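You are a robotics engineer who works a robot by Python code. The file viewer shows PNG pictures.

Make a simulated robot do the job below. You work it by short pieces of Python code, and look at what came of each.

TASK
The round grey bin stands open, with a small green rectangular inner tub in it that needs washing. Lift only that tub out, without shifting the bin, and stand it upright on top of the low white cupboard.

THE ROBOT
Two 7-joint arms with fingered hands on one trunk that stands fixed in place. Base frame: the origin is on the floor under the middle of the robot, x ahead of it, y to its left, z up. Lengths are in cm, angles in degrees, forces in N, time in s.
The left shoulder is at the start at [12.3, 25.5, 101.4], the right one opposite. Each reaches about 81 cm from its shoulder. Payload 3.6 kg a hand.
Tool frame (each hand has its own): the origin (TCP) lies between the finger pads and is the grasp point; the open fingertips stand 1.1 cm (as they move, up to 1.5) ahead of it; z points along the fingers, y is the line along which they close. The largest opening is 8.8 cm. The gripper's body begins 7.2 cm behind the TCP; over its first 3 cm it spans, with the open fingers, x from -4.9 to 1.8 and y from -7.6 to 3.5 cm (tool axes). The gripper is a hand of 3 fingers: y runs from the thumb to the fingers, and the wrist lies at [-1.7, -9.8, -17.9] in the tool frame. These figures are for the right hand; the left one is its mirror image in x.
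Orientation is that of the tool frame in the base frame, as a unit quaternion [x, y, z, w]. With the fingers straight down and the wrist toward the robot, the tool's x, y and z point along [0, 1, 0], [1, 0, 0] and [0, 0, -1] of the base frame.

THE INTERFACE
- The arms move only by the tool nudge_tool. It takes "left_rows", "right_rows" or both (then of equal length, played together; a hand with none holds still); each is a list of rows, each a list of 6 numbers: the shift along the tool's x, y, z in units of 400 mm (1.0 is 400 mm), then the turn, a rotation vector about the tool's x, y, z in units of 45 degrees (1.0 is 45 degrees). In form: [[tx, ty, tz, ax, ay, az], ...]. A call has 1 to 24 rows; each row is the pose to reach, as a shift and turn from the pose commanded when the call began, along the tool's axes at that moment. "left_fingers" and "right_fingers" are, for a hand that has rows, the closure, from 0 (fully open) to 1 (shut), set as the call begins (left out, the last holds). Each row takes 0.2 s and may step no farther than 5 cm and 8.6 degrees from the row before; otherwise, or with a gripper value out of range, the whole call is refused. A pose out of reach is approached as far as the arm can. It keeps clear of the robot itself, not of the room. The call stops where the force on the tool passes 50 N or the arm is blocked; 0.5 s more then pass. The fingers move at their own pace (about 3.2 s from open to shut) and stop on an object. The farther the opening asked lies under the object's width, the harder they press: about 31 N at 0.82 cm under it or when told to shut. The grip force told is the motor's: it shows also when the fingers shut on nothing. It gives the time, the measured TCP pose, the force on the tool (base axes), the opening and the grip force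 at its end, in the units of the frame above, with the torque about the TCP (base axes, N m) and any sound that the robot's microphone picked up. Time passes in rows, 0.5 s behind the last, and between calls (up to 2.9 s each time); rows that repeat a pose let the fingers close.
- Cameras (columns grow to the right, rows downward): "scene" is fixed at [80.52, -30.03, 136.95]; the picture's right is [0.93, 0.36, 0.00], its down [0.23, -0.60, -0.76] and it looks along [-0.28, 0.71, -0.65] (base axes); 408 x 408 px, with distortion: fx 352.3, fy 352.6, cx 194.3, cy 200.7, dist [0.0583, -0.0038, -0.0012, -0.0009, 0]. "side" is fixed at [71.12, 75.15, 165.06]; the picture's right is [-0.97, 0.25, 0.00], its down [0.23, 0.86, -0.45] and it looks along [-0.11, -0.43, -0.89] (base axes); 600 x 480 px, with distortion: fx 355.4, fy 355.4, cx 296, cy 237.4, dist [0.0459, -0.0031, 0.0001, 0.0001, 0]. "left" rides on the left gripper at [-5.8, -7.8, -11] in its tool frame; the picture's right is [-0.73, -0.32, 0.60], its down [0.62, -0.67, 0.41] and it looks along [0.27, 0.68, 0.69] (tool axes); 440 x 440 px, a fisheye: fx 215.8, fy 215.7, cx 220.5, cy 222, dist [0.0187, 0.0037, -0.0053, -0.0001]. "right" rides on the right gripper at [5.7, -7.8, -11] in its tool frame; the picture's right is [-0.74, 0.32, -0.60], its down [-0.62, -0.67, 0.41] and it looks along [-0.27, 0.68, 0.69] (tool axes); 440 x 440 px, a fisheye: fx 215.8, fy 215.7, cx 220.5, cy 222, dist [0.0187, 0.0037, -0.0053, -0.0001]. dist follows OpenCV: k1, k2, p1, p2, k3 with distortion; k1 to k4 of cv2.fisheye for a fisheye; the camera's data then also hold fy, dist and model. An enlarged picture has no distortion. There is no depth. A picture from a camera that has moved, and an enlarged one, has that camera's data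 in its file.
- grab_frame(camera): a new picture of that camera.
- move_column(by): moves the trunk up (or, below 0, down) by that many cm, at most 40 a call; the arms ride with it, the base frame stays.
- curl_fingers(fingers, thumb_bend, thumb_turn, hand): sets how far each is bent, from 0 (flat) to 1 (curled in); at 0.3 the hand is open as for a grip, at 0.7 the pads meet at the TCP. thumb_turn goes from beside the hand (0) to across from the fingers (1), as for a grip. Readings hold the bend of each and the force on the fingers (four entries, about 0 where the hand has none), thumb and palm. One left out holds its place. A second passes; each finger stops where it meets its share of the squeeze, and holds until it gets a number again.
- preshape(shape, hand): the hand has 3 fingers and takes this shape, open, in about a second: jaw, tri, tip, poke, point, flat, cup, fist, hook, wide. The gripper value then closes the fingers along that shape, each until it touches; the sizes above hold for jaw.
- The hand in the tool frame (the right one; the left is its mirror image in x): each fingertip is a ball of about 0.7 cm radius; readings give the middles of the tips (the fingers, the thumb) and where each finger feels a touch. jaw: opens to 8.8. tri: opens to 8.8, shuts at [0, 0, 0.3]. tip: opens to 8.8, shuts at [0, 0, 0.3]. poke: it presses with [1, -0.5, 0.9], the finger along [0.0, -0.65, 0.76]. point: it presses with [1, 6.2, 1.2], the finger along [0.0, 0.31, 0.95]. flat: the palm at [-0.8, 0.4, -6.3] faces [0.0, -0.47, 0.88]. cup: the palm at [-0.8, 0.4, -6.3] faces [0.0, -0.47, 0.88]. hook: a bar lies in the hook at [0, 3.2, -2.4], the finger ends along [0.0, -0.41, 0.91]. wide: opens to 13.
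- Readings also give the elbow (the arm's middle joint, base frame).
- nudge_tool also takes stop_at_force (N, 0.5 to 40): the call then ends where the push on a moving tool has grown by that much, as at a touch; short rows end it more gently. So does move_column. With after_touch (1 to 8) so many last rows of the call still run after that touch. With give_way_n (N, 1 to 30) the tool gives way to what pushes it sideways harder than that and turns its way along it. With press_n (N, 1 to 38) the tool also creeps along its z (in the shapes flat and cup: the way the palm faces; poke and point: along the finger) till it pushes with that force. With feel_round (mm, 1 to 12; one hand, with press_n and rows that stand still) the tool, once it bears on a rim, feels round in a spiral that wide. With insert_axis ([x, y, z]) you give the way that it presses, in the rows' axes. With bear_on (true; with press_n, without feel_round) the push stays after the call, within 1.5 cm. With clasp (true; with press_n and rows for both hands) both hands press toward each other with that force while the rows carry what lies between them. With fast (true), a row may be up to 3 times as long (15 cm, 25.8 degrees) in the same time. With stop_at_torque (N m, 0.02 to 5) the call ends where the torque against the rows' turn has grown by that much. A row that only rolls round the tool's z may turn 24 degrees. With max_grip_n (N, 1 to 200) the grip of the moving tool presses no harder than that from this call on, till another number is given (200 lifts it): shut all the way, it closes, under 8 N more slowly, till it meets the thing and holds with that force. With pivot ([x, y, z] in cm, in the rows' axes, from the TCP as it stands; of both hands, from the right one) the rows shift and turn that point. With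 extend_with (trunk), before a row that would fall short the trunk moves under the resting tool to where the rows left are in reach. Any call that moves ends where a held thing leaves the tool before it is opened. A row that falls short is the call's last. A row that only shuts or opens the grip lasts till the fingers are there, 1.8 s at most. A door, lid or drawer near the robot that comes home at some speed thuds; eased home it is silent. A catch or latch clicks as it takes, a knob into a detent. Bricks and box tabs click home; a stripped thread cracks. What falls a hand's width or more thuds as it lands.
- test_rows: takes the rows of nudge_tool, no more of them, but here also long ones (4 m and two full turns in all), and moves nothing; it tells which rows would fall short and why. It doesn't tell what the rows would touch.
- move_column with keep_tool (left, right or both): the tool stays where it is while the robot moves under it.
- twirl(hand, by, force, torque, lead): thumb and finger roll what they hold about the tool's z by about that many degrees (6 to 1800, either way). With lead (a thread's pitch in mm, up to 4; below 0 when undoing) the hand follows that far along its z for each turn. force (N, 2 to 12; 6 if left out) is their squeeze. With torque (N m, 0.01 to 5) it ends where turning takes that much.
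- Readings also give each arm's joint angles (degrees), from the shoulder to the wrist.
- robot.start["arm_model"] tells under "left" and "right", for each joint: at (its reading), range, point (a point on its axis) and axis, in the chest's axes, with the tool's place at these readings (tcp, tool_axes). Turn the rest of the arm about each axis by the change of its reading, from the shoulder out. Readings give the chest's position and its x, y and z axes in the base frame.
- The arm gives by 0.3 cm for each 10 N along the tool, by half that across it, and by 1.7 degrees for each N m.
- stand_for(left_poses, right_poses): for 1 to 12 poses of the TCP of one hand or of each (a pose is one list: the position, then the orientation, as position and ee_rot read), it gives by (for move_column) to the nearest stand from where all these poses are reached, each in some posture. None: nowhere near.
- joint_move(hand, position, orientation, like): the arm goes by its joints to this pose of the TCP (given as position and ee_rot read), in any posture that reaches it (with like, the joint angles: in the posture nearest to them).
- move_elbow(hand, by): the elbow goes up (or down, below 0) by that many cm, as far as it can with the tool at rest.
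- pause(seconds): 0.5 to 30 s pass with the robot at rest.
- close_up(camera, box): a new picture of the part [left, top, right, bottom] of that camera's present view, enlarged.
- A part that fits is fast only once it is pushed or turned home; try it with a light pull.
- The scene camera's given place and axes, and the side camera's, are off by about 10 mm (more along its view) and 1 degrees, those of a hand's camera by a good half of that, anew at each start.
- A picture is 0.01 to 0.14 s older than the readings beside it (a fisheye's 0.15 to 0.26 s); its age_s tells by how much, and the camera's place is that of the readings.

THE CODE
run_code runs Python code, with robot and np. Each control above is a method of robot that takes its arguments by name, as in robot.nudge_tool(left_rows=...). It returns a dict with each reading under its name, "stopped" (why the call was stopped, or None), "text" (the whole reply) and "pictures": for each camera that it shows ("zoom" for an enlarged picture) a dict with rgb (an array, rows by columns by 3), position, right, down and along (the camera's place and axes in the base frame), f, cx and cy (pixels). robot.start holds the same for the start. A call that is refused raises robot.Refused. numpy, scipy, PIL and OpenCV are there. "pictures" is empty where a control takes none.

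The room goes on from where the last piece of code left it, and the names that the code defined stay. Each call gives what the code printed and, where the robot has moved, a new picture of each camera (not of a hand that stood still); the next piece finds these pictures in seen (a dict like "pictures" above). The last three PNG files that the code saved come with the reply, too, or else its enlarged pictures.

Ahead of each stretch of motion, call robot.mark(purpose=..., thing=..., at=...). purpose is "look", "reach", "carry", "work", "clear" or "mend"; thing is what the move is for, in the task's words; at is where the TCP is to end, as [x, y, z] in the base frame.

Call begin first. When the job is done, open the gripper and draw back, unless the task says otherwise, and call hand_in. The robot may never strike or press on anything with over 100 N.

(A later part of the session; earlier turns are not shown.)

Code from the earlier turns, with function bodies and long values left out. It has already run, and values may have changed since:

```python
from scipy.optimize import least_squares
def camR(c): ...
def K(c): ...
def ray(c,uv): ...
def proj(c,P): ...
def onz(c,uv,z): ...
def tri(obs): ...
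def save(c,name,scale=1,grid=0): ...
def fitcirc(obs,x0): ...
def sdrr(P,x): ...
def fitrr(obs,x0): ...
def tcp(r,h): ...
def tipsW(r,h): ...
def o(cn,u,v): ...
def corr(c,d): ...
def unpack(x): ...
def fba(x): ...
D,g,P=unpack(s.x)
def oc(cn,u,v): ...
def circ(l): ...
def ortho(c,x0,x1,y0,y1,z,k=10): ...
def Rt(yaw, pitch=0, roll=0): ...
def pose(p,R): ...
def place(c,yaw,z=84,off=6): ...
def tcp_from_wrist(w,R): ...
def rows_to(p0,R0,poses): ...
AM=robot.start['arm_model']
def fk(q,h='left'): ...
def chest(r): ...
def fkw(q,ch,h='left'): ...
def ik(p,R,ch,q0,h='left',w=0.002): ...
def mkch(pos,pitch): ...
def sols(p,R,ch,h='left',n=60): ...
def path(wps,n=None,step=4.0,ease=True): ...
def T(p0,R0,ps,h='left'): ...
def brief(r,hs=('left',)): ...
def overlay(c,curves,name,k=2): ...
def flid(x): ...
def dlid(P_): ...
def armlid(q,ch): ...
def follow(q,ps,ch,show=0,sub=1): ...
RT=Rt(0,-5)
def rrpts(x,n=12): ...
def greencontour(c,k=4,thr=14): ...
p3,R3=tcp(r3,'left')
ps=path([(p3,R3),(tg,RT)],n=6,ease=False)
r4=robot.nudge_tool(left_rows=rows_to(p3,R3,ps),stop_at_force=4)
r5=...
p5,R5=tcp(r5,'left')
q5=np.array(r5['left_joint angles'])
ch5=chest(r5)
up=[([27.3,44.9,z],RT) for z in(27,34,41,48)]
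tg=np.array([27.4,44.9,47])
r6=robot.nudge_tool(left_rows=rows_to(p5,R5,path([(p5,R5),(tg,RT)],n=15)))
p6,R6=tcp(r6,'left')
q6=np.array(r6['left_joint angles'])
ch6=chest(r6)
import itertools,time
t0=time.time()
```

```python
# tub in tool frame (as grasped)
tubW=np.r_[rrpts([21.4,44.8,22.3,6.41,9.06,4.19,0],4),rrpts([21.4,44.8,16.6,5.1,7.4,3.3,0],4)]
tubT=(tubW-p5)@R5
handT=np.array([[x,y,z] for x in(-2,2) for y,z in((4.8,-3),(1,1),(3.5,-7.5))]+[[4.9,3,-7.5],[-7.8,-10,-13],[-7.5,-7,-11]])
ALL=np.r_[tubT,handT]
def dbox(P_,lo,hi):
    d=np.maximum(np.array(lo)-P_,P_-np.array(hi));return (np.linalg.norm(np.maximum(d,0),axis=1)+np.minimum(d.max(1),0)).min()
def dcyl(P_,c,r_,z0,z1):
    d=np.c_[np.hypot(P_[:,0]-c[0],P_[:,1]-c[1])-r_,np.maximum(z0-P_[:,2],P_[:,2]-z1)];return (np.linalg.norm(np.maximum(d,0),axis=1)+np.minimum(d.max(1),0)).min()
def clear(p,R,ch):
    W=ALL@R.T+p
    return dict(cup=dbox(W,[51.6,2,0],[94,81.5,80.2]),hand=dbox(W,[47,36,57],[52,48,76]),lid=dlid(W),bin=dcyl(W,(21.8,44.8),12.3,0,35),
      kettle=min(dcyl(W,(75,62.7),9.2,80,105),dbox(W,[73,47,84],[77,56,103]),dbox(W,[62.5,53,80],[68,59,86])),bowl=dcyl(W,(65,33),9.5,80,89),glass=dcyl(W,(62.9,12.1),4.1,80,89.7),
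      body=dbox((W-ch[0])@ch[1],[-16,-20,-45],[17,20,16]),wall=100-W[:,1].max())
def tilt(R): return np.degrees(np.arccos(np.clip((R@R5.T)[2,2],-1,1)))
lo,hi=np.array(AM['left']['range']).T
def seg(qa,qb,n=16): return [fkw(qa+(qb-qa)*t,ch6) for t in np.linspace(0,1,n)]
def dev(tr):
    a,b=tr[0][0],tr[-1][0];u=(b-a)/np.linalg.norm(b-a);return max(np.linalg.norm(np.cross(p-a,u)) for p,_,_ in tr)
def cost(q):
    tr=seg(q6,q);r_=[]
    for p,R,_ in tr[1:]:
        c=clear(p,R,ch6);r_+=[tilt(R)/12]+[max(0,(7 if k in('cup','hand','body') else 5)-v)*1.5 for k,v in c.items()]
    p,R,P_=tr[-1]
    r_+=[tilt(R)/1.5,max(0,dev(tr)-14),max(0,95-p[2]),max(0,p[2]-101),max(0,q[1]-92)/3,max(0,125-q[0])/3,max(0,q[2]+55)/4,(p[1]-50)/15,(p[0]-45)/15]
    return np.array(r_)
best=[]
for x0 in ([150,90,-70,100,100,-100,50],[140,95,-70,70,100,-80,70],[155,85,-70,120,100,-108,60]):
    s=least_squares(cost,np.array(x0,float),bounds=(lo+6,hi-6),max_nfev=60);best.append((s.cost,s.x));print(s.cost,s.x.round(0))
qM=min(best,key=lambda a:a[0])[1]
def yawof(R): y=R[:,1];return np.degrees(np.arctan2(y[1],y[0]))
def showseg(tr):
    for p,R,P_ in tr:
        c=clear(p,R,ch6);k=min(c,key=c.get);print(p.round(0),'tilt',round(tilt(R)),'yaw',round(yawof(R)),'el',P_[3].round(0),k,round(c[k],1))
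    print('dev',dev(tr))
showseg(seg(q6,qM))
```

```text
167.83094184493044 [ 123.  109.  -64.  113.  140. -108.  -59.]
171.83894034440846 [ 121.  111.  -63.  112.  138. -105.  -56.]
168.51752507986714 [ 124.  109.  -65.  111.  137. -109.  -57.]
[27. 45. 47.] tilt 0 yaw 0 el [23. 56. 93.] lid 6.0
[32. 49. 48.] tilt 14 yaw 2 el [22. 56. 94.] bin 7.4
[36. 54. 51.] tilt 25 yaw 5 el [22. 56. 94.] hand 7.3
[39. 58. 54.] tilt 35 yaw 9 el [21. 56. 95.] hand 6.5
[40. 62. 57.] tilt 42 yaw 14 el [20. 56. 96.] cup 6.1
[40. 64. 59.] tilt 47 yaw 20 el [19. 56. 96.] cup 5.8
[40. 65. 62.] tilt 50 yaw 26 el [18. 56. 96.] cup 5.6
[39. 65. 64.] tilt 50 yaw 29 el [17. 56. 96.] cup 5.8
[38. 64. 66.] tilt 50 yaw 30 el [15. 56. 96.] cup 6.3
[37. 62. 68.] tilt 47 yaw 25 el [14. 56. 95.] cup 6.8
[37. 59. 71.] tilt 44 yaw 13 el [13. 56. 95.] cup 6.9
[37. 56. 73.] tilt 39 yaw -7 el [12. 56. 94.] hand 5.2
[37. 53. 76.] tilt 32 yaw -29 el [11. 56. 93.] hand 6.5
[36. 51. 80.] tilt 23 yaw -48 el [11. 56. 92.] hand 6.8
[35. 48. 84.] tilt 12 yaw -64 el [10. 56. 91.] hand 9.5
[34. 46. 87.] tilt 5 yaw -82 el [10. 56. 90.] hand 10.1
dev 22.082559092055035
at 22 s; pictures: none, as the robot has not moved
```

```python
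def armclear(P_):
    t=np.linspace(0,1,8)[:,None];W=np.r_[P_[3]*(1-t)+P_[5]*t,P_[1]*(1-t)+P_[3]*t]
    return min(dbox(W,[51.6,2,0],[94,81.5,80.2]),dcyl(W,(75,62.7),9.2,80,105),dcyl(W,(65,33),9.5,80,89),dcyl(W,(62.9,12.1),4.1,80,89.7))-5
def opt2(qa,verbose=False):
    def cost(q):
        tr=seg(qa,q,11);r_=[]
        for p,R,P_ in tr[1:]:
            c=clear(p,R,ch6);r_+=[tilt(R)/10,max(0,5-min(c.values()))*1.5,max(0,5-armclear(P_))]
        p,R,P_=tr[-1]
        r_+=list(np.degrees((R@R5.T)[:2,2])/1.5)+[dev(tr)/6,max(0,dev(tr)-14),(p[2]-98)/3,max(0,q[1]-70)/3,max(0,125-q[0])/3,max(0,q[2]+55)/4,(p[1]-25)/12,(p[0]-68)/15,yawof(R)/20]
        return np.array(r_)
    o_=[least_squares(cost,np.array(x0,float),bounds=(lo+5,hi-5),max_nfev=40) for x0 in([150,20,-90,50,90,-80,40],[155,60,-70,95,100,-105,40])]
    s=min(o_,key=lambda s:s.cost);print('cost',round(s.cost,1),qa.round(0),'->',s.x.round(0));showseg(seg(qa,s.x,9));return s.x
for top,yaw in (([40,52,92],30),([42,50,98],30),([56,40,98],15)):
    wp=[(p6,R6),([37,52,64],Rt(24,-5)),([40,54,80],Rt(30,-5))]+([([45,51,96],Rt(25,-5))] if top[0]>50 else [])+[(top,Rt(yaw,-5))]
    car=path(wp,n=18);print(T(p6,R6,car)['text'].split('\n')[0])
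    qa=follow(q6,car,ch6)[-1]
    if qa[5]>0: qa=ik(np.array(top),Rt(yaw,-5),ch6,qa*[1,1,1,1,1,-1,1]+[0,0,0,0,170,0,-170])[0];print('flipped')
    opt2(qa)
```

```text
every row is in reach
cost 5.2 [ 64. 147. -33. 120. 121. -57.  27.] -> [ 127.   70.  -53.   91.   81. -109.   20.]
[40. 52. 92.] tilt 0 yaw 30 el [  4.  44. 110.] cup 12.5
[40. 54. 91.] tilt 4 yaw 28 el [  3.  48. 106.] cup 12.1
[41. 55. 90.] tilt 7 yaw 25 el [  5.  51. 101.] cup 10.9
[43. 55. 89.] tilt 9 yaw 21 el [ 7. 54. 97.] cup 9.3
[46. 55. 89.] tilt 9 yaw 18 el [11. 56. 94.] cup 7.5
[49. 54. 89.] tilt 9 yaw 14 el [16. 57. 92.] cup 6.4
[52. 52. 91.] tilt 7 yaw 10 el [21. 57. 91.] cup 6.5
[55. 50. 93.] tilt 4 yaw 6 el [26. 56. 92.] bowl 5.9
[57. 47. 97.] tilt 1 yaw 3 el [30. 54. 94.] bowl 5.0
dev 6.470050705886576
every row is in reach
cost 7.2 [ 59. 147. -21. 112. 127. -66.  28.] -> [ 126.   70.  -52.   92.   81. -109.   20.]
[42. 50. 98.] tilt 0 yaw 30 el [  6.  43. 112.] bowl 15.0
[41. 53. 97.] tilt 4 yaw 29 el [  5.  47. 107.] cup 15.7
[41. 55. 95.] tilt 8 yaw 26 el [  6.  51. 103.] cup 14.5
[42. 56. 93.] tilt 10 yaw 23 el [ 8. 54. 98.] cup 12.5
[45. 56. 91.] tilt 12 yaw 19 el [11. 56. 95.] cup 10.2
[48. 55. 91.] tilt 11 yaw 15 el [15. 57. 92.] cup 8.3
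[51. 53. 92.] tilt 9 yaw 10 el [20. 57. 91.] cup 7.4
[54. 50. 94.] tilt 5 yaw 6 el [25. 56. 92.] bowl 6.6
[56. 47. 97.] tilt 1 yaw 3 el [30. 54. 94.] bowl 5.0
dev 8.90218857323203
every row is in reach
cost 8.4 [ 29. 147.   3. 101. 133. -58.  28.] -> [ 127.   72.  -52.   98.   85. -110.   24.]
[56. 40. 98.] tilt 0 yaw 15 el [ 19.  42. 116.] bowl 5.2
[52. 47. 99.] tilt 4 yaw 20 el [ 14.  47. 112.] bowl 8.3
[48. 51. 98.] tilt 8 yaw 22 el [ 11.  50. 107.] bowl 11.2
[47. 54. 96.] tilt 12 yaw 22 el [ 11.  53. 102.] cup 12.8
[47. 54. 93.] tilt 15 yaw 19 el [12. 55. 97.] cup 10.6
[48. 53. 92.] tilt 15 yaw 14 el [15. 56. 93.] cup 8.4
[50. 51. 92.] tilt 13 yaw 9 el [20. 57. 91.] cup 7.2
[53. 48. 93.] tilt 7 yaw 4 el [25. 56. 91.] bowl 6.2
[54. 45. 97.] tilt 1 yaw 1 el [29. 54. 94.] bowl 5.3
dev 4.9788289277451865
at 22 s; pictures: scene, side
```

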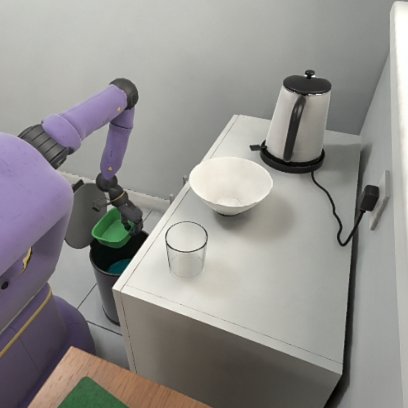

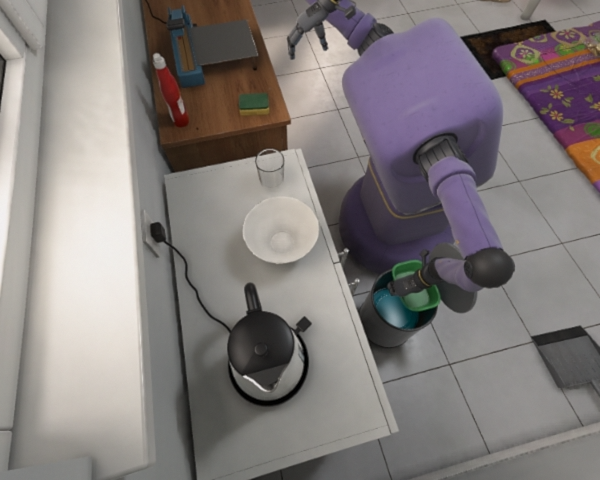

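```python
for yaw,y1 in((30,54),(36,54),(40,55)):
    wp=[(p6,R6),([37.5,y1-2,64],Rt(yaw*.8,-5)),([41,y1,80],Rt(yaw,-5)),([42,y1-1,93],Rt(yaw*.9,-5))]
    asc=path(wp,n=19)
    ext=[([50,47,98],Rt(20,-5)),([60,38,98],Rt(10,-5)),([68,28,98],Rt(0,-5))]
    print(yaw,y1,T(p6,R6,asc+ext)['text'].split('\n')[0])
    Q=follow(q6,asc,ch6,2)
    print({k:round(min(clear(p,R,ch6)[k] for p,R in asc),1) for k in clear(p6,R6,ch6)})
for like in([127,70,-53,91,81,-109,20],[145,70,-70,91,95,-103,30]):
    qb,e=ik(np.array([57,47,98.]),RT,ch6,np.array(like,float))
    showseg(seg(Q[-1],qb,7))
    _=follow(qb,path([([57,47,98],RT),([78,16,96.5],RT),([82.5,13.5,90],RT),([82.5,13.5,84],RT)],n=14),ch6,2)
```

```text
30 54 every row is in reach
    [28. 45. 48.] [-15. 107. -53. 128. -53. -47. 146.] el [24. 56. 93.] err 0.0 lid 12.7
    [31. 47. 51.] [-10. 116. -55. 132. -48. -46. 156.] el [26. 54. 98.] err 0.0 lid 17.1
    [34. 50. 56.] [ -3. 127. -58. 134. -44. -41. 166.] el [ 27.  52. 104.] err 0.0 lid 22.4
    [36. 51. 61.] [  7. 136. -60. 136. -40. -31. 172.] el [ 26.  49. 109.] err 0.01 lid 27.6
    [38. 52. 66.] [ 18. 144. -60. 136. -34. -18. 172.] el [ 22.  46. 113.] err 0.0 lid 32.3
    [40. 53. 72.] [ 32. 147. -58. 134.  29.  -6. 112.] el [ 16.  44. 114.] err 0.52 lid 34.1
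    [41. 54. 78.] [ 49. 146. -52. 130. 102. -25.  40.] el [  9.  45. 112.] err 0.02 lid 34.1
    [41. 54. 84.] [ 56. 147. -44. 125. 115. -38.  30.] el [  7.  44. 112.] err 0.01 lid 34.1
    [42. 53. 90.] [ 58. 147. -36. 118. 123. -50.  23.] el [  6.  44. 112.] err 0.0 lid 34.1
    [42. 53. 93.] [ 58. 147. -32. 114. 126. -55.  20.] el [  6.  44. 112.] err 0.0 lid 34.1
{'cup': np.float64(5.5), 'hand': np.float64(3.4), 'lid': np.float64(6.7), 'bin': np.float64(8.7), 'kettle': np.float64(15.7), 'bowl': np.float64(14.4), 'glass': np.float64(33.2), 'body': np.float64(16.1), 'wall': np.float64(39.5)}
36 54 every row is in reach
    [28. 45. 48.] [-15. 106. -53. 128. -53. -47. 146.] el [23. 56. 93.] err 0.0 lid 12.7
    [31. 47. 51.] [-10. 116. -55. 132. -46. -47. 156.] el [26. 54. 98.] err 0.0 lid 17.0
    [34. 50. 56.] [ -4. 127. -57. 135. -40. -42. 166.] el [ 27.  52. 103.] err 0.0 lid 22.4
    [36. 51. 61.] [  5. 137. -58. 137. -34. -33. 172.] el [ 26.  49. 109.] err 0.0 lid 27.6
    [38. 52. 66.] [ 15. 145. -59. 137. -27. -20. 172.] el [ 23.  45. 113.] err 0.0 lid 32.4
    [40. 53. 72.] [ 33. 147. -56. 135.  44. -11. 102.] el [ 16.  44. 114.] err 0.26 lid 34.1
    [41. 54. 78.] [ 47. 147. -50. 131.  97. -26.  52.] el [ 10.  44. 113.] err 0.02 lid 34.1
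    [41. 54. 84.] [ 55. 147. -43. 126. 110. -40.  40.] el [  7.  44. 112.] err 0.01 lid 34.1
    [42. 53. 90.] [ 58. 147. -35. 119. 119. -51.  32.] el [  6.  44. 112.] err 0.0 lid 34.1
    [42. 53. 93.] [ 58. 147. -31. 115. 123. -57.  29.] el [  6.  44. 112.] err 0.0 lid 34.1
{'cup': np.float64(5.6), 'hand': np.float64(2.8), 'lid': np.float64(6.7), 'bin': np.float64(8.7), 'kettle': np.float64(15.8), 'bowl': np.float64(13.9), 'glass': np.float64(32.9), 'body': np.float64(16.0), 'wall': np.float64(39.9)}
40 55 every row is in reach
    [28. 45. 48.] [-15. 106. -53. 128. -52. -47. 146.] el [23. 56. 93.] err 0.0 lid 12.7
    [31. 48. 51.] [-10. 116. -55. 132. -46. -47. 156.] el [26. 54. 98.] err 0.0 lid 17.0
    [34. 50. 56.] [ -4. 127. -57. 134. -39. -42. 167.] el [ 27.  52. 103.] err 0.0 lid 22.3
    [36. 52. 61.] [  6. 136. -59. 136. -32. -32. 172.] el [ 26.  49. 108.] err 0.0 lid 27.6
    [38. 53. 66.] [ 15. 144. -59. 135. -24. -20. 172.] el [ 24.  46. 113.] err 0.0 lid 32.4
    [40. 54. 72.] [ 31. 147. -57. 134.  44. -12. 106.] el [ 17.  44. 114.] err 0.24 lid 34.1
    [41. 55. 78.] [ 46. 147. -51. 130.  95. -27.  57.] el [ 11.  44. 113.] err 0.02 lid 34.1
    [41. 55. 84.] [ 53. 147. -43. 125. 108. -40.  44.] el [  8.  44. 112.] err 0.01 lid 34.1
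    [42. 54. 90.] [ 57. 147. -35. 118. 117. -52.  36.] el [  7.  44. 112.] err 0.0 lid 34.1
    [42. 54. 93.] [ 57. 147. -31. 114. 121. -57.  32.] el [  6.  44. 112.] err 0.0 lid 34.1
{'cup': np.float64(5.7), 'hand': np.float64(2.6), 'lid': np.float64(6.7), 'bin': np.float64(8.7), 'kettle': np.float64(15.9), 'bowl': np.float64(14.2), 'glass': np.float64(33.2), 'body': np.float64(16.1), 'wall': np.float64(38.9)}
[42. 54. 93.] tilt 0 yaw 36 el [  6.  44. 112.] cup 11.5
[42. 56. 91.] tilt 6 yaw 33 el [  5.  49. 106.] cup 11.0
[43. 57. 90.] tilt 10 yaw 27 el [ 7. 53. 99.] cup 9.3
[46. 57. 89.] tilt 12 yaw 20 el [12. 56. 94.] cup 7.0
[50. 55. 90.] tilt 11 yaw 13 el [18. 57. 91.] cup 5.6
[54. 51. 93.] tilt 7 yaw 6 el [25. 56. 91.] bowl 6.7
[57. 47. 98.] tilt 0 yaw 0 el [31. 53. 94.] bowl 5.9
dev 6.819225523106257
    [58. 45. 98.] [ 128.   66.  -53.   88.   82. -110.   19.] el [32. 53. 95.] err 0.0 lid 33.9
    [62. 37. 98.] [ 129.   55.  -56.   89.   79. -109.   29.] el [37. 49. 96.] err 0.0 lid 34.1
    [67. 29. 98.] [ 129.   41.  -59.   82.   74. -107.   35.] el [42. 44. 97.] err 0.0 lid 34.1
    [72. 22. 97.] [ 131.   28.  -63.   69.   70. -102.   35.] el [45. 38. 99.] err 0.01 lid 34.1
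    [76. 17. 97.] [133.  15. -66.  49.  66. -96.  30.] el [ 47.  31. 100.] err 0.01 lid 34.1
    [82. 14. 93.] [134.  -3. -67.  14.  64. -83.  16.] el [ 47.  21. 100.] err 0.28 lid 34.1
    [82. 14. 86.] [124.   4. -69.  32.  62. -80.  26.] el [49. 25. 95.] err 0.02 lid 34.1
    [82. 14. 84.] [122.   6. -70.  36.  62. -80.  28.] el [49. 26. 94.] err 0.01 lid 34.1
[42. 54. 93.] tilt 0 yaw 36 el [  6.  44. 112.] cup 11.5
[41. 57. 91.] tilt 8 yaw 34 el [  4.  49. 105.] cup 11.1
[43. 58. 88.] tilt 15 yaw 29 el [ 6. 53. 98.] cup 9.0
[46. 57. 87.] tilt 17 yaw 21 el [11. 56. 93.] cup 6.1
[51. 54. 88.] tilt 16 yaw 12 el [17. 57. 91.] cup 3.9
[55. 51. 92.] tilt 10 yaw 5 el [24. 56. 92.] bowl 6.1
[57. 47. 98.] tilt 0 yaw 0 el [29. 54. 96.] bowl 5.9
dev 8.128703418435146
    [58. 45. 98.] [ 143.   69.  -74.   88.   88. -103.   20.] el [30. 53. 97.] err 0.0 lid 34.0
    [62. 37. 98.] [ 141.   58.  -75.   89.   87. -100.   30.] el [35. 50. 99.] err 0.0 lid 34.1
    [67. 29. 98.] [140.  44. -77.  82.  84. -98.  37.] el [ 40.  45. 100.] err 0.0 lid 34.1
    [72. 22. 97.] [139.  31. -79.  69.  81. -94.  37.] el [ 43.  39. 102.] err 0.01 lid 34.1
    [76. 17. 97.] [138.  17. -81.  49.  79. -90.  32.] el [ 46.  32. 102.] err 0.01 lid 34.1
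    [82. 14. 93.] [135.  -3. -81.  14.  78. -81.  17.] el [ 47.  21. 101.] err 0.28 lid 34.1
    [82. 14. 86.] [128.   5. -84.  32.  76. -77.  27.] el [48. 25. 97.] err 0.02 lid 34.1
    [82. 14. 84.] [126.   7. -84.  36.  75. -76.  30.] el [49. 26. 96.] err 0.01 lid 34.1
at 22 s; pictures: scene, side
```

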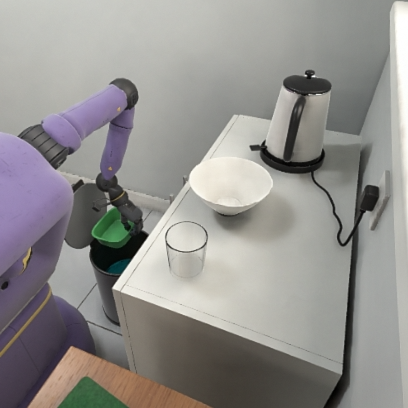

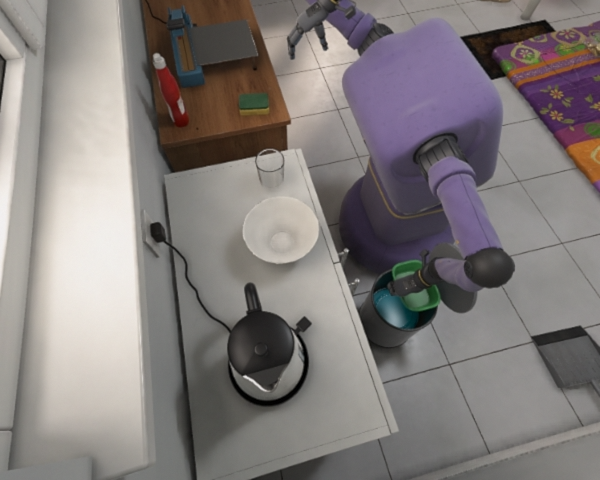

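```python
cands={}
for yaw,y1,x1,roll in itertools.product((35,50,65),(55,59,63),(37,40),(0,8)):
    wp=[(p6,R6),([x1-2.5,y1-2,64],Rt(yaw*.8,-5,roll*.8)),([x1,y1,80],Rt(yaw,-5,roll)),([42,y1-2,95],Rt(yaw*.75,-5))]
    a=path(wp,n=22);Q=np.array(follow(q6,a,ch6));err=max(np.linalg.norm(fkw(q,ch6)[0]-p) for q,(p,_) in zip(Q,a))
    cl=min(min(clear(p,R,ch6).values()) for p,R in a)
    if Q[-1,5]<0 and cl>5:
        cands[yaw,y1,x1,roll]=a
        print(yaw,y1,x1,roll,'cl',round(cl,1),'err',round(err,2),'min|q6|',np.abs(Q[:,5]).min().round(),'maxq4',Q[:,3].max().round(),'step',np.abs(np.diff(Q,axis=0)).max().round(),T(p6,R6,a+ext[1:])['text'].split('\n')[0][:120])
```

```text
35 55 37 0 cl 6.5 err 0.33 min|q6| 10.0 maxq4 137.0 step 73.0 every row is in reach
35 55 37 8 cl 6.5 err 0.13 min|q6| 17.0 maxq4 140.0 step 39.0 every row is in reach
35 59 37 8 cl 6.5 err 0.34 min|q6| 9.0 maxq4 132.0 step 55.0 every row is in reach
50 55 37 0 cl 5.5 err 0.15 min|q6| 18.0 maxq4 140.0 step 43.0 every row is in reach
50 55 37 8 cl 5.1 err 0.06 min|q6| 25.0 maxq4 142.0 step 30.0 every row is in reach
50 59 37 0 cl 6.4 err 0.21 min|q6| 10.0 maxq4 132.0 step 60.0 every row is in reach
50 59 37 8 cl 6.4 err 0.12 min|q6| 18.0 maxq4 134.0 step 42.0 every row is in reach
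50 63 37 8 cl 6.4 err 0.15 min|q6| 9.0 maxq4 128.0 step 64.0 every row is in reach
50 63 40 8 cl 5.9 err 0.19 min|q6| 9.0 maxq4 128.0 step 61.0 every row is in reach
65 59 37 0 cl 5.6 err 0.12 min|q6| 18.0 maxq4 134.0 step 42.0 every row is in reach
65 59 37 8 cl 5.4 err 0.06 min|q6| 23.0 maxq4 135.0 step 33.0 every row is in reach
65 63 37 0 cl 6.3 err 0.13 min|q6| 9.0 maxq4 127.0 step 62.0 every row is in reach
65 63 37 8 cl 6.3 err 0.13 min|q6| 16.0 maxq4 128.0 step 49.0 every row is in reach
at 22 s; pictures: scene, side
```

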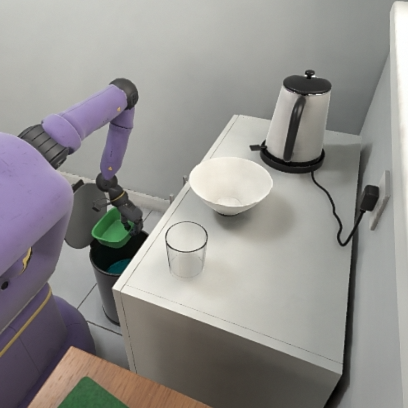

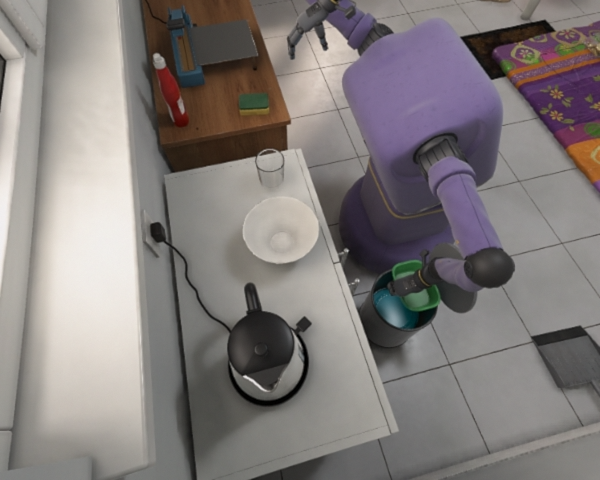

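```python
yaw,y1,x1,roll=48,57,37,7
wp=[(p6,R6),([x1-2.5,y1-2,64],Rt(yaw*.8,-5,roll*.8)),([x1,y1,80],Rt(yaw,-5,roll)),([42,y1-3,95],Rt(32,-5))]
a=path(wp,n=22);tt=T(p6,R6,a)['text'];print(tt.split('\n')[0],min(min(clear(p,R,ch6).values()) for p,R in a))
assert tt.startswith('every row')
robot.mark(purpose='carry',thing='green inner tub',at=[42,54,95])
r7=robot.nudge_tool(left_rows=rows_to(p6,R6,a));brief(r7)
```

```text
every row is in reach 5.730288980110113
stopped: None t 26.8
  left position [42.39, 54.15, 95.01]
  left ee_rot [0.486, 0.872, -0.04, -0.025]
  left force [0.0, 0.2, -0.3]
  left ft_torque [0.04, -0.03, -0.02]
  left width 0.0
  left grasp_force 30.7
  left finger forces [14.0, 12.7, 0.0, 0.0, 26.8, 0.0]
  left fingertips [[-1.04, 0.24, 0.17], [1.02, 0.13, 0.26], [-0.04, -1.03, 0.12]]
  left joint angles [69.3, 128.5, -20.6, 110.0, 108.5, -80.0, 34.2]
  left elbow [6.86, 50.39, 104.5]
 chest [16.57, 0.01, 89.7] [[0.9063, -0.0003, -0.4227], [0.0, 1.0, -0.0007], [0.4227, 0.0006, 0.9063]] [-4.0, 71.7]
at 27 s; pictures: scene, left, side
```

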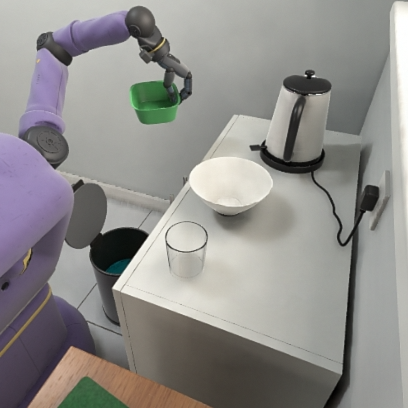

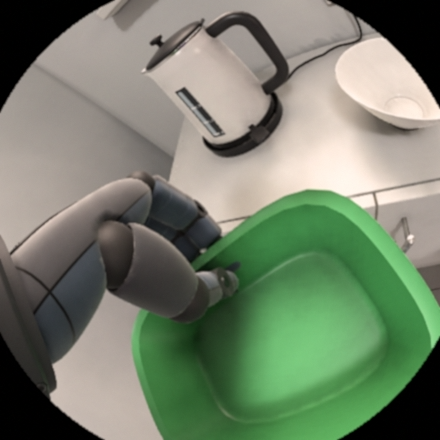

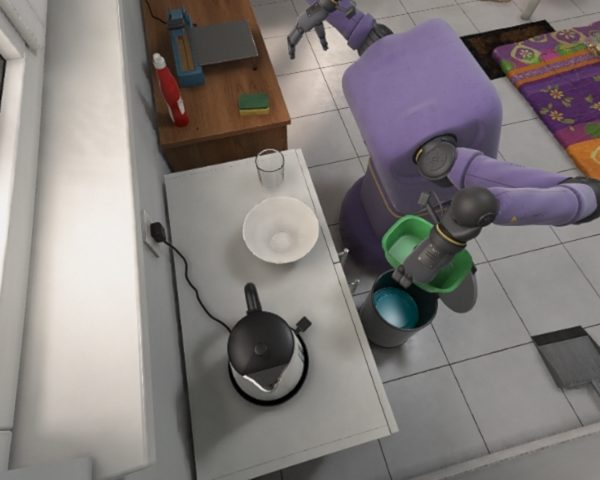

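```python
p7,R7=tcp(r7,'left');q7=np.array(r7['left_joint angles']);ch6=chest(r7)
tubFine=(np.r_[rrpts([21.4,44.8,22.3,6.41,9.06,4.19,0]),rrpts([21.4,44.8,16.6,5.1,7.4,3.3,0])]-p5)@R5
Za=robot.close_up(camera='scene',box=[115,55,200,140])['pictures']['zoom']
overlay(corr(Za,D['scene']),[tubFine@R7.T+p7,tipsW(r7,'left')],'a.png',2)
Zb=robot.close_up(camera='side',box=[365,205,495,310])['pictures']['zoom']
overlay(corr(Zb,D['side']),[tubFine@R7.T+p7],'b.png',1.5)
car=path([(p7,R7),([58,43,98],Rt(12,-5)),([78,16,96.5],RT),([82.5,13.5,90],RT),([82.5,13.5,84],RT)],n=22)
print(T(p7,R7,car)['text'].split('\n')[0])
for tg,like in(([57,45,99],[140,66,-65,91,90,-105,30]),([57,45,99],[155,66,-80,91,100,-100,30]),([64,35,100],[150,50,-80,85,90,-98,35]),([72,24,99],[148,28,-95,65,95,-85,35]),([77,17,97.5],[145,12,-100,45,95,-80,35])):
    qb,e=ik(np.array(tg,float),RT,ch6,np.array(like,float));print(qb.round(0))
    showseg(seg(q7,qb,9))
```

```text
left hand would fall short: row 14, 15, 16, 17, 18, 19, 20, 21, 22 (row 14: joint 2 at its end (1 is at the shoulder); short by 2.9 cm and 1.0 degrees; another posture of the arm reaches the last pose; with extend_with the robot looks for a place from which the rows are in reach)
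[ 140.   68.  -67.   88.   87. -107.   20.]
[42. 54. 95.] tilt 0 yaw 32 el [  7.  50. 104.] cup 13.6
[42. 55. 94.] tilt 5 yaw 30 el [  8.  53. 100.] cup 12.5
[44. 56. 92.] tilt 9 yaw 27 el [10. 55. 96.] cup 11.0
[46. 56. 91.] tilt 12 yaw 22 el [12. 56. 93.] cup 9.3
[48. 54. 91.] tilt 14 yaw 18 el [16. 56. 92.] cup 7.8
[51. 53. 91.] tilt 13 yaw 12 el [20. 57. 91.] cup 6.8
[54. 50. 93.] tilt 10 yaw 7 el [24. 56. 92.] bowl 6.5
[56. 48. 96.] tilt 6 yaw 3 el [28. 55. 93.] bowl 5.0
[57. 45. 99.] tilt 0 yaw 0 el [30. 53. 96.] bowl 6.4
dev 6.720414251659649
[ 153.   69.  -84.   88.   92. -102.   20.]
[42. 54. 95.] tilt 0 yaw 32 el [  7.  50. 104.] cup 13.6
[42. 56. 93.] tilt 7 yaw 30 el [  7.  53. 100.] cup 12.4
[43. 56. 91.] tilt 12 yaw 27 el [ 9. 55. 96.] cup 10.5
[46. 55. 90.] tilt 16 yaw 22 el [12. 56. 93.] cup 8.5
[49. 54. 89.] tilt 17 yaw 16 el [16. 56. 91.] cup 6.5
[51. 52. 90.] tilt 16 yaw 11 el [20. 57. 91.] cup 5.4
[54. 49. 92.] tilt 13 yaw 6 el [23. 56. 92.] bowl 5.5
[56. 47. 95.] tilt 7 yaw 2 el [27. 55. 94.] bowl 4.4
[57. 45. 99.] tilt 0 yaw 0 el [29. 53. 98.] bowl 6.4
dev 7.729342043379242
[148.  52. -82.  81.  89. -99.  29.]
[42. 54. 95.] tilt 0 yaw 32 el [  7.  50. 104.] cup 13.6
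[43. 55. 93.] tilt 8 yaw 30 el [ 8. 53. 99.] cup 11.4
[46. 55. 90.] tilt 15 yaw 26 el [11. 55. 95.] cup 8.6
[50. 54. 89.] tilt 20 yaw 21 el [15. 56. 92.] cup 5.6
[54. 51. 89.] tilt 21 yaw 15 el [20. 57. 91.] cup 3.1
[57. 47. 90.] tilt 20 yaw 9 el [25. 56. 91.] bowl 0.8
[61. 43. 92.] tilt 16 yaw 5 el [30. 54. 93.] bowl 0.0
[63. 39. 96.] tilt 9 yaw 1 el [34. 51. 97.] bowl 2.4
[ 64.  35. 100.] tilt 0 yaw 0 el [ 36.  48. 101.] bowl 7.2
dev 9.825603692762025
[150.  31. -96.  64.  94. -87.  33.]
[42. 54. 95.] tilt 0 yaw 32 el [  7.  50. 104.] cup 13.6
[45. 55. 92.] tilt 12 yaw 30 el [ 9. 54. 98.] cup 10.1
[49. 55. 88.] tilt 22 yaw 25 el [14. 56. 94.] cup 5.4
[55. 52. 86.] tilt 28 yaw 19 el [20. 57. 91.] cup 0.5
[60. 47. 86.] tilt 30 yaw 12 el [26. 56. 90.] bowl -2.1
[65. 41. 87.] tilt 28 yaw 6 el [32. 53. 91.] bowl -4.3
[69. 35. 90.] tilt 22 yaw 1 el [37. 49. 95.] bowl -3.8
[71. 29. 94.] tilt 13 yaw 0 el [ 40.  45. 100.] bowl 0.1
[72. 24. 99.] tilt 0 yaw 0 el [ 41.  39. 105.] glass 5.6
dev 13.413705459880063
[146.  14. -99.  43.  96. -83.  29.]
[42. 54. 95.] tilt 0 yaw 32 el [  7.  50. 104.] cup 13.6
[46. 56. 91.] tilt 15 yaw 29 el [10. 54. 98.] cup 9.4
[52. 55. 87.] tilt 26 yaw 24 el [16. 56. 93.] cup 2.9
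[58. 51. 84.] tilt 33 yaw 17 el [23. 56. 90.] cup -2.1
[65. 45. 83.] tilt 35 yaw 10 el [31. 54. 89.] bowl -4.3
[70. 38. 84.] tilt 33 yaw 4 el [37. 50. 91.] bowl -4.1
[74. 30. 87.] tilt 26 yaw 0 el [42. 44. 95.] bowl -4.3
[76. 23. 92.] tilt 15 yaw -1 el [ 45.  37. 100.] bowl -1.8
[77. 17. 97.] tilt 0 yaw 0 el [ 45.  30. 105.] glass 4.1
dev 16.646672984513124
at 27 s; pictures: scene, side, a.png, b.png
```

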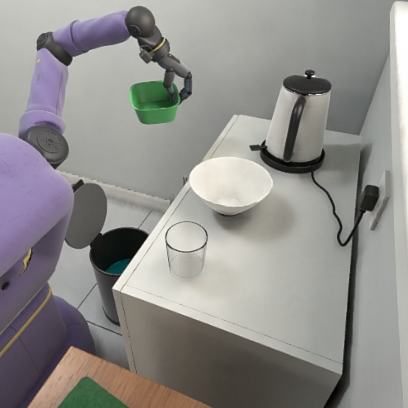

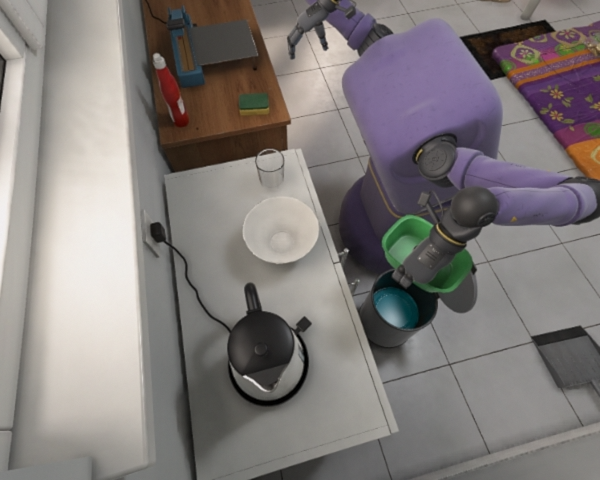

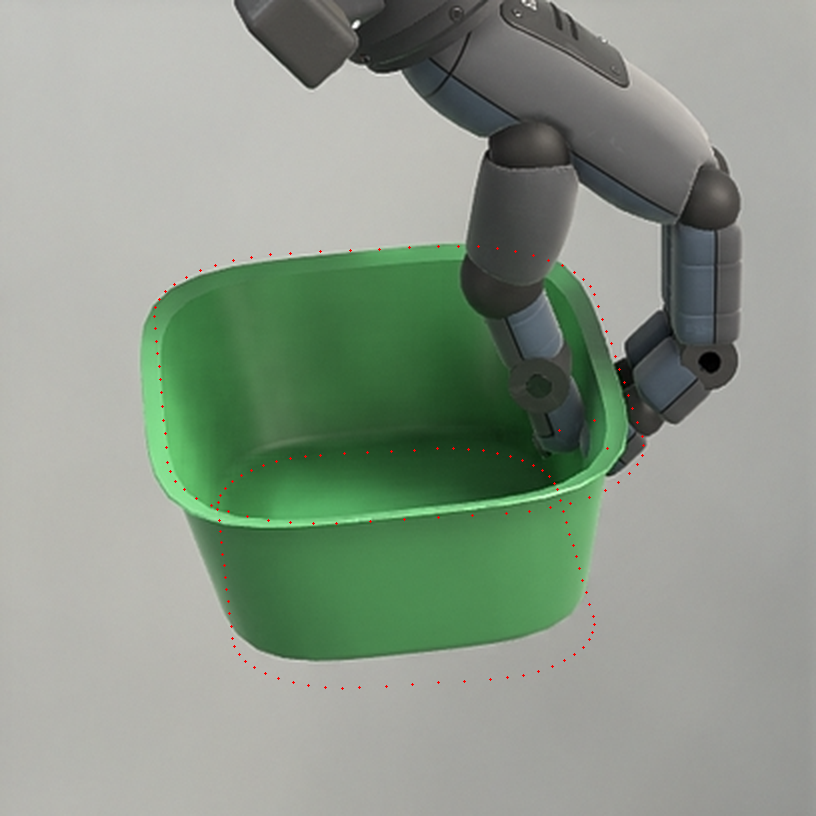

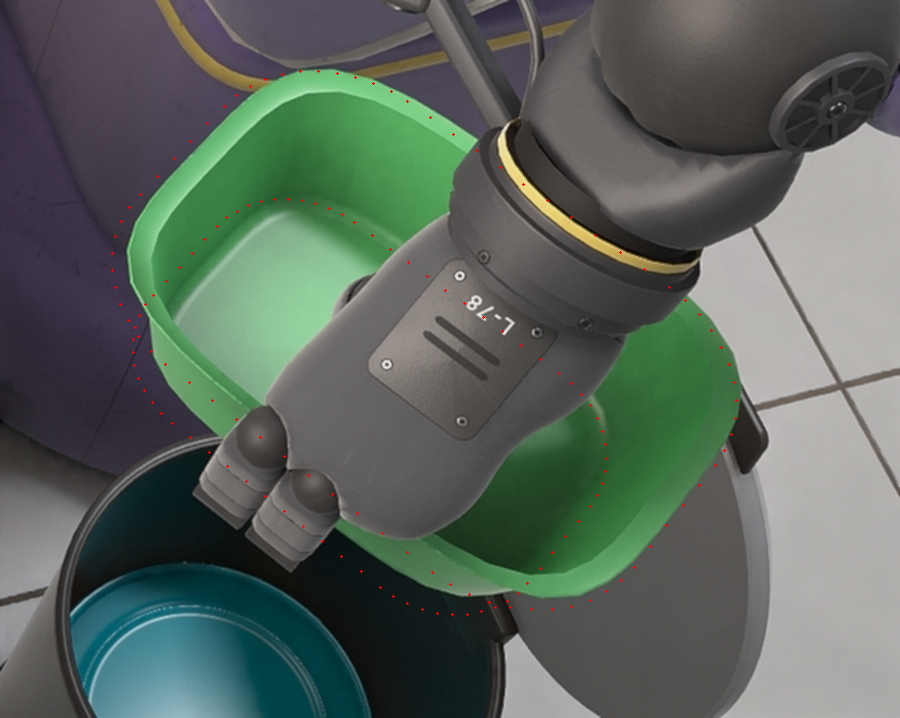

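```python
tubW=np.r_[rrpts([21.0,44.8,22.4,6.41,9.06,4.19,0],6),rrpts([21.0,44.8,17.0,5.0,7.3,3.3,0],6),rrpts([21.0,44.8,17.0,2.5,4,2,0],4)]
tubT=(tubW-p5)@R5;ALL=np.r_[tubT,handT]
tg=np.array([56,46,100.5]);Rg=Rt(3,-5)
qb,e=ik(tg,Rg,ch6,np.array([150,70,-76,89,95,-104,25.]));print(qb.round(0))
tr=seg(q7,qb,17);cl=min(min(clear(p,R,ch6).values()) for p,R,_ in tr);print('clear',cl,'min z',min(p[2] for p,_,_ in tr),'tilt',max(tilt(R) for _,R,_ in tr))
assert cl>4.5
robot.mark(purpose='carry',thing='green inner tub',at=list(tg))
r8=robot.joint_move(hand='left',position=list(tg),orientation=pose(tg,Rg)[3:],like=[float(a) for a in qb]);brief(r8)
p8,R8=tcp(r8,'left');q8=np.array(r8['left_joint angles']);ch6=chest(r8)
for X,Y in((82.5,13.5),(83,14),(83.5,14)):
    car=path([(p8,R8),([76,18.5,96.5],RT),([X-1.8,Y+.3,92.8],RT),([X-.3,Y,88.5],RT),([X,Y,83],RT)],n=20)
    print(X,Y,T(p8,R8,car)['text'].split('\n')[0],{k:round(float(min(clear(p,R,ch6)[k] for p,R in car)),1) for k in('bowl','glass','kettle')})
    Q=follow(q8,car,ch6);print(Q[-1].round(0),min(q[3] for q in Q),min(armclear(fkw(q,ch6)[2]) for q in Q))
```

```text
[ 151.   69.  -78.   87.   89. -107.   21.]
clear 6.656119977498373 min z 90.29043263299529 tilt 16.0088642921465
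stopped: None t 30.8
  left position [55.94, 46.17, 100.48]
  left ee_rot [0.686, 0.726, -0.032, -0.032]
  left force [0.6, 0.4, -0.4]
  left ft_torque [-0.01, -0.02, -0.01]
  left width 0.0
  left grasp_force 31.1
  left finger forces [14.8, 12.8, 0.0, 0.0, 27.5, 0.0]
  left fingertips [[-1.04, 0.24, 0.17], [1.02, 0.13, 0.26], [-0.06, -1.01, 0.06]]
  left joint angles [146.5, 67.8, -70.3, 87.2, 87.1, -109.9, 21.1]
  left elbow [29.55, 53.17, 97.4]
 chest [16.68, 0.13, 89.76] [[0.9054, -0.0003, -0.4245], [0.0, 1.0, -0.0007], [0.4245, 0.0006, 0.9054]] [-4.0, 71.7]
82.5 13.5 every row is in reach {'bowl': 3.3, 'glass': 1.9, 'kettle': 9.7}
[125.   9. -82.  39.  73. -76.  31.] 26.386647146761877 3.559314110181811
83 14 every row is in reach {'bowl': 3.2, 'glass': 2.3, 'kettle': 10.0}
[125.   8. -82.  36.  73. -75.  29.] 19.969969977324318 3.6130333147510125
83.5 14 left hand would fall short: row 16 (row 16: the arm is stretched; short by 0.8 cm and 0.0 degrees; another posture of the arm reaches the last pose; with extend_with the robot looks for a place from which the rows are in reach) {'bowl': 3.3, 'glass': 2.3, 'kettle': 10.2}
[125.   5. -82.  31.  74. -75.  27.] 11.40011839100827 3.892700619875848
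at 31 s; pictures: scene, left, side
```

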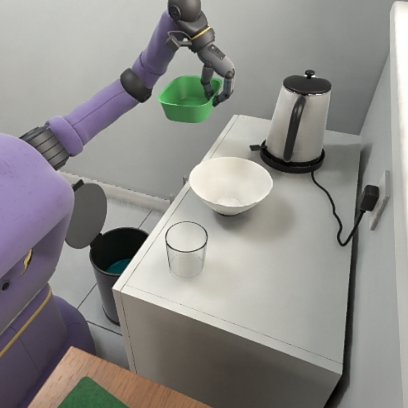

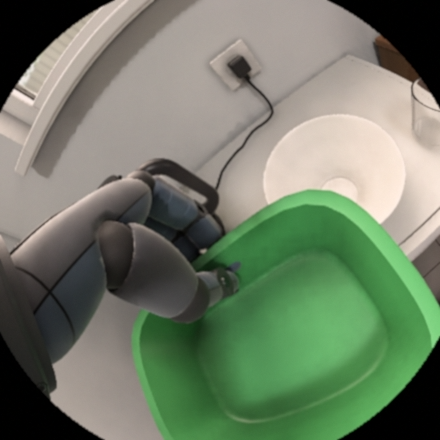

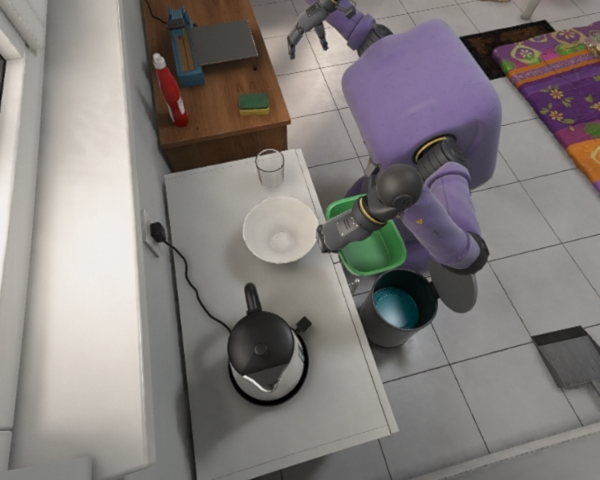

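```python
car=path([(p8,R8),([75,19,98],Rt(0,-2)),([81.8,14.3,94.2],Rt(0,-1)),([83,14,90.5],Rt(0,-3)),([83,14,86.5],RT)],n=23)
tt=T(p8,R8,car)['text'];cl={k:round(float(min(clear(p,R,ch6)[k] for p,R in car)),1) for k in('bowl','glass','kettle')};print(tt.split('\n')[0],cl)
Q=follow(q8,car,ch6);print(Q[-1].round(0),min(q[3] for q in Q),min(armclear(fkw(q,ch6)[2]) for q in Q))
assert tt.startswith('every row') and min(cl.values())>2.5
robot.mark(purpose='carry',thing='green inner tub',at=[83,14,86.5])
r9=robot.nudge_tool(left_rows=rows_to(p8,R8,car));brief(r9)
```

```text
every row is in reach {'bowl': 3.5, 'glass': 2.9, 'kettle': 10.5}
[129.   3. -81.  27.  74. -77.  24.] 18.07070997817663 6.314388982743186
stopped: None t 36.0
  left position [83.08, 13.5, 86.76]
  left ee_rot [0.709, 0.704, -0.03, -0.028]
  left force [-0.5, 0.4, -1.8]
  left ft_torque [0.01, -0.01, 0.01]
  left width 0.0
  left grasp_force 31.3
  left finger forces [14.7, 12.9, 0.0, 0.0, 27.5, 0.0]
  left fingertips [[-1.04, 0.24, 0.17], [1.02, 0.13, 0.26], [-0.06, -1.01, 0.06]]
  left joint angles [128.6, 3.7, -77.6, 28.7, 71.7, -78.6, 24.6]
  left elbow [48.2, 24.58, 97.28]
 chest [16.7, -0.06, 89.74] [[0.9052, 0.0002, -0.4249], [0.0, 1.0, 0.0004], [0.4249, -0.0004, 0.9052]] [-4.0, 71.7]
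at 36 s; pictures: scene, left, side
```

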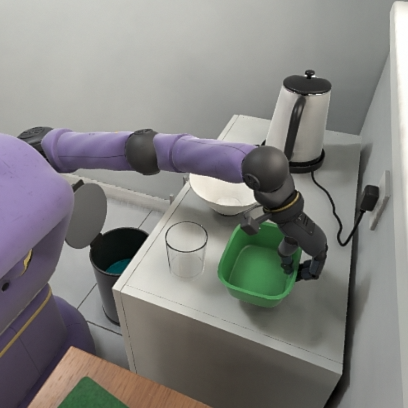

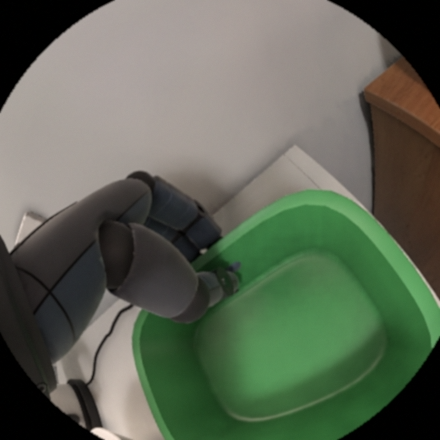

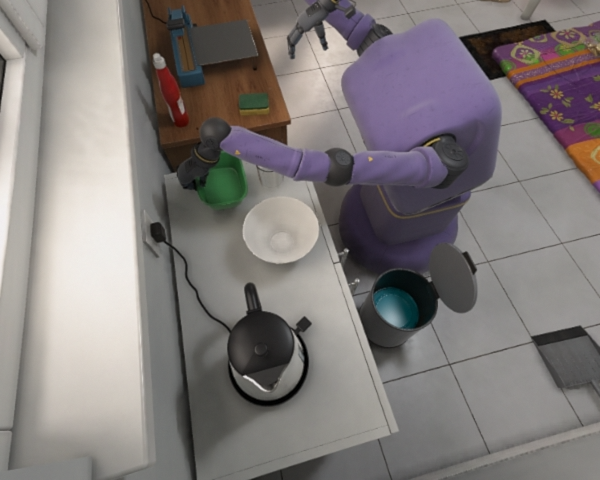

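```python
p9,R9=tcp(r9,'left')
ps=[(p9+[0.2*t,0.3*t,-4.2*t],R9) for t in (.15,.3,.42,.53,.6,.66,.71,.76,.80,.84,.88,.92,.96,1)]
robot.mark(purpose='carry',thing='green inner tub',at=[83.2,13.8,83.4])
r10=robot.nudge_tool(left_rows=rows_to(p9,R9,ps),stop_at_force=3);brief(r10)
Za=robot.close_up(camera='scene',box=[160,185,350,335])['pictures']['zoom'];save(Za,'a.png',2)
```

```text
stopped: stopped in row 12 (left hand): the force on the tool changed by as much as was asked; the commanded pose now lies on the row's line, as far along as the tool got t 39.0
  left position [83.13, 13.94, 83.21]
  left ee_rot [0.709, 0.704, -0.032, -0.028]
  left force [0.4, 0.4, 1.9]
  left ft_torque [0.0, 0.02, 0.02]
  left width 0.0
  left grasp_force 31.3
  left finger forces [15.0, 12.6, 0.0, 0.0, 27.6, 0.0]
  left fingertips [[-1.04, 0.24, 0.17], [1.02, 0.13, 0.26], [-0.06, -1.01, 0.06]]
  left joint angles [124.4, 7.7, -77.8, 36.8, 69.6, -76.9, 28.8]
  left elbow [48.92, 26.52, 94.84]
 chest [16.7, -0.06, 89.74] [[0.9052, 0.0002, -0.4249], [0.0, 1.0, 0.0004], [0.4249, -0.0004, 0.9052]] [-4.0, 71.7]
at 39 s; pictures: scene, left, side, a.png
```

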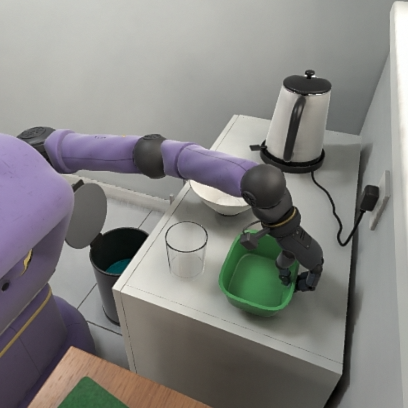

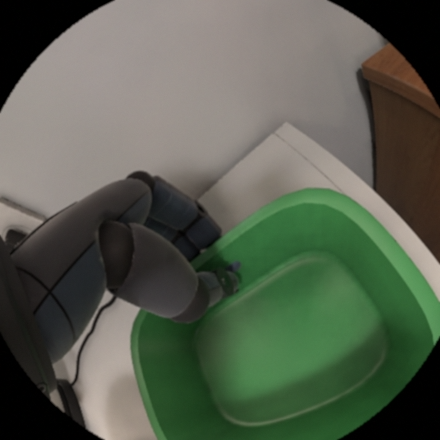

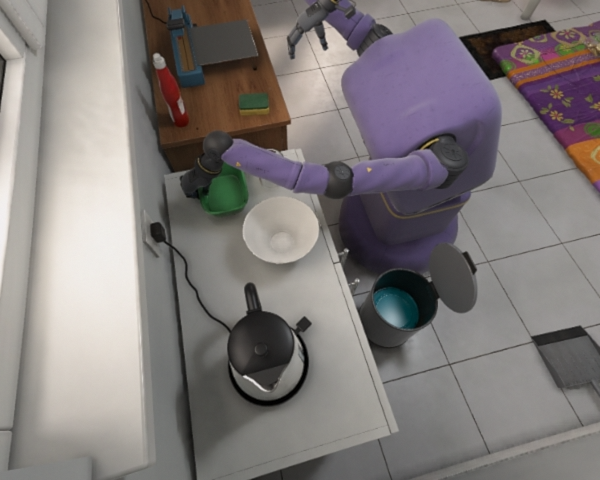

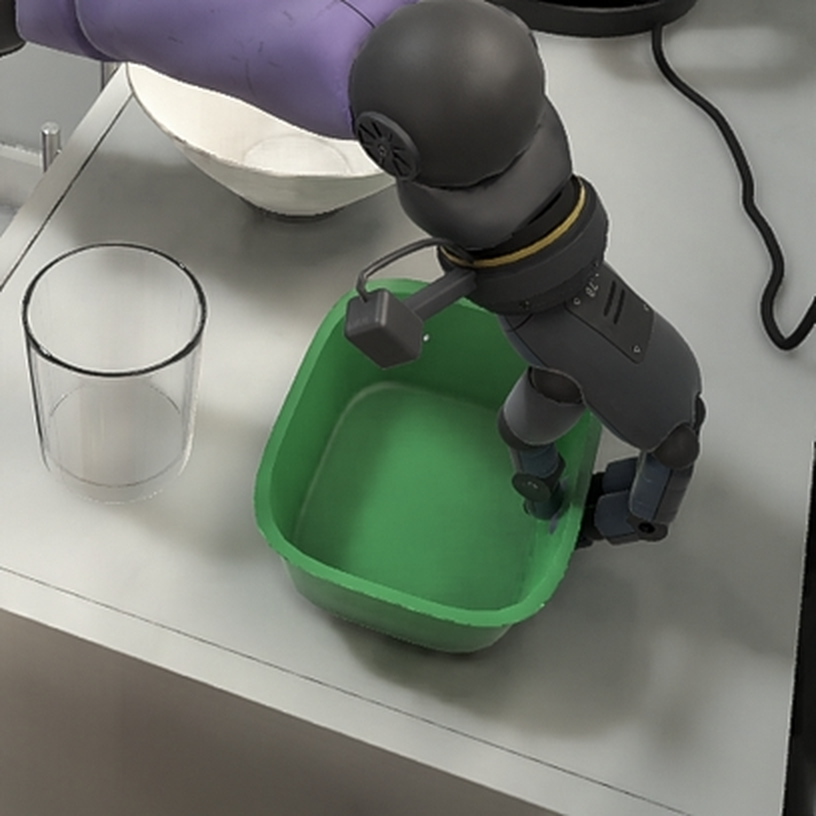

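```python
p10,R10=tcp(r10,'left');q10=np.array(r10['left_joint angles'])
up=path([(p10,R10),([83,14,89.5],R10)],n=5)
back=path([([83,14,89.5],R10),([79.5,16,95.5],Rt(0,-3)),([72,22,99],Rt(0,-1)),([58,34,103],Rt(0,0))],n=12)
tt=T(p10,R10,up+back)['text'];print(tt.split('\n')[0])
Q=follow(q10,up+back,ch6);print(min(armclear(fkw(q,ch6)[2]) for q in Q))
assert tt.startswith('every row')
robot.mark(purpose='clear',thing='green inner tub',at=[58,34,103])
r11=robot.nudge_tool(left_rows=[[0]*6],left_fingers=0.45);brief(r11)
if r11['left_width']>3.5 and max(r11['left_finger forces'])<1:
    r12=robot.nudge_tool(left_rows=rows_to(p10,R10,path([(p10,R10),([83,14,89.5],R10),([79.5,16,95.5],Rt(0,-3)),([72,22,99],Rt(0,-1)),([58,34,103],Rt(0,0))],n=16)),left_fingers=0.0);brief(r12)
```

```text
left hand would fall short: row 5 (row 5: the arm is stretched; short by 0.8 cm and 0.0 degrees; another posture of the arm reaches the last pose; with extend_with the robot looks for a place from which the rows are in reach)
3.982935275335432
Traceback (most recent call last):
  File "code33", line 7, in <module>
    assert tt.startswith('every row')
           ~~~~~~~~~~~~~^^^^^^^^^^^^^
AssertionError
at 39 s; pictures: scene, side
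```

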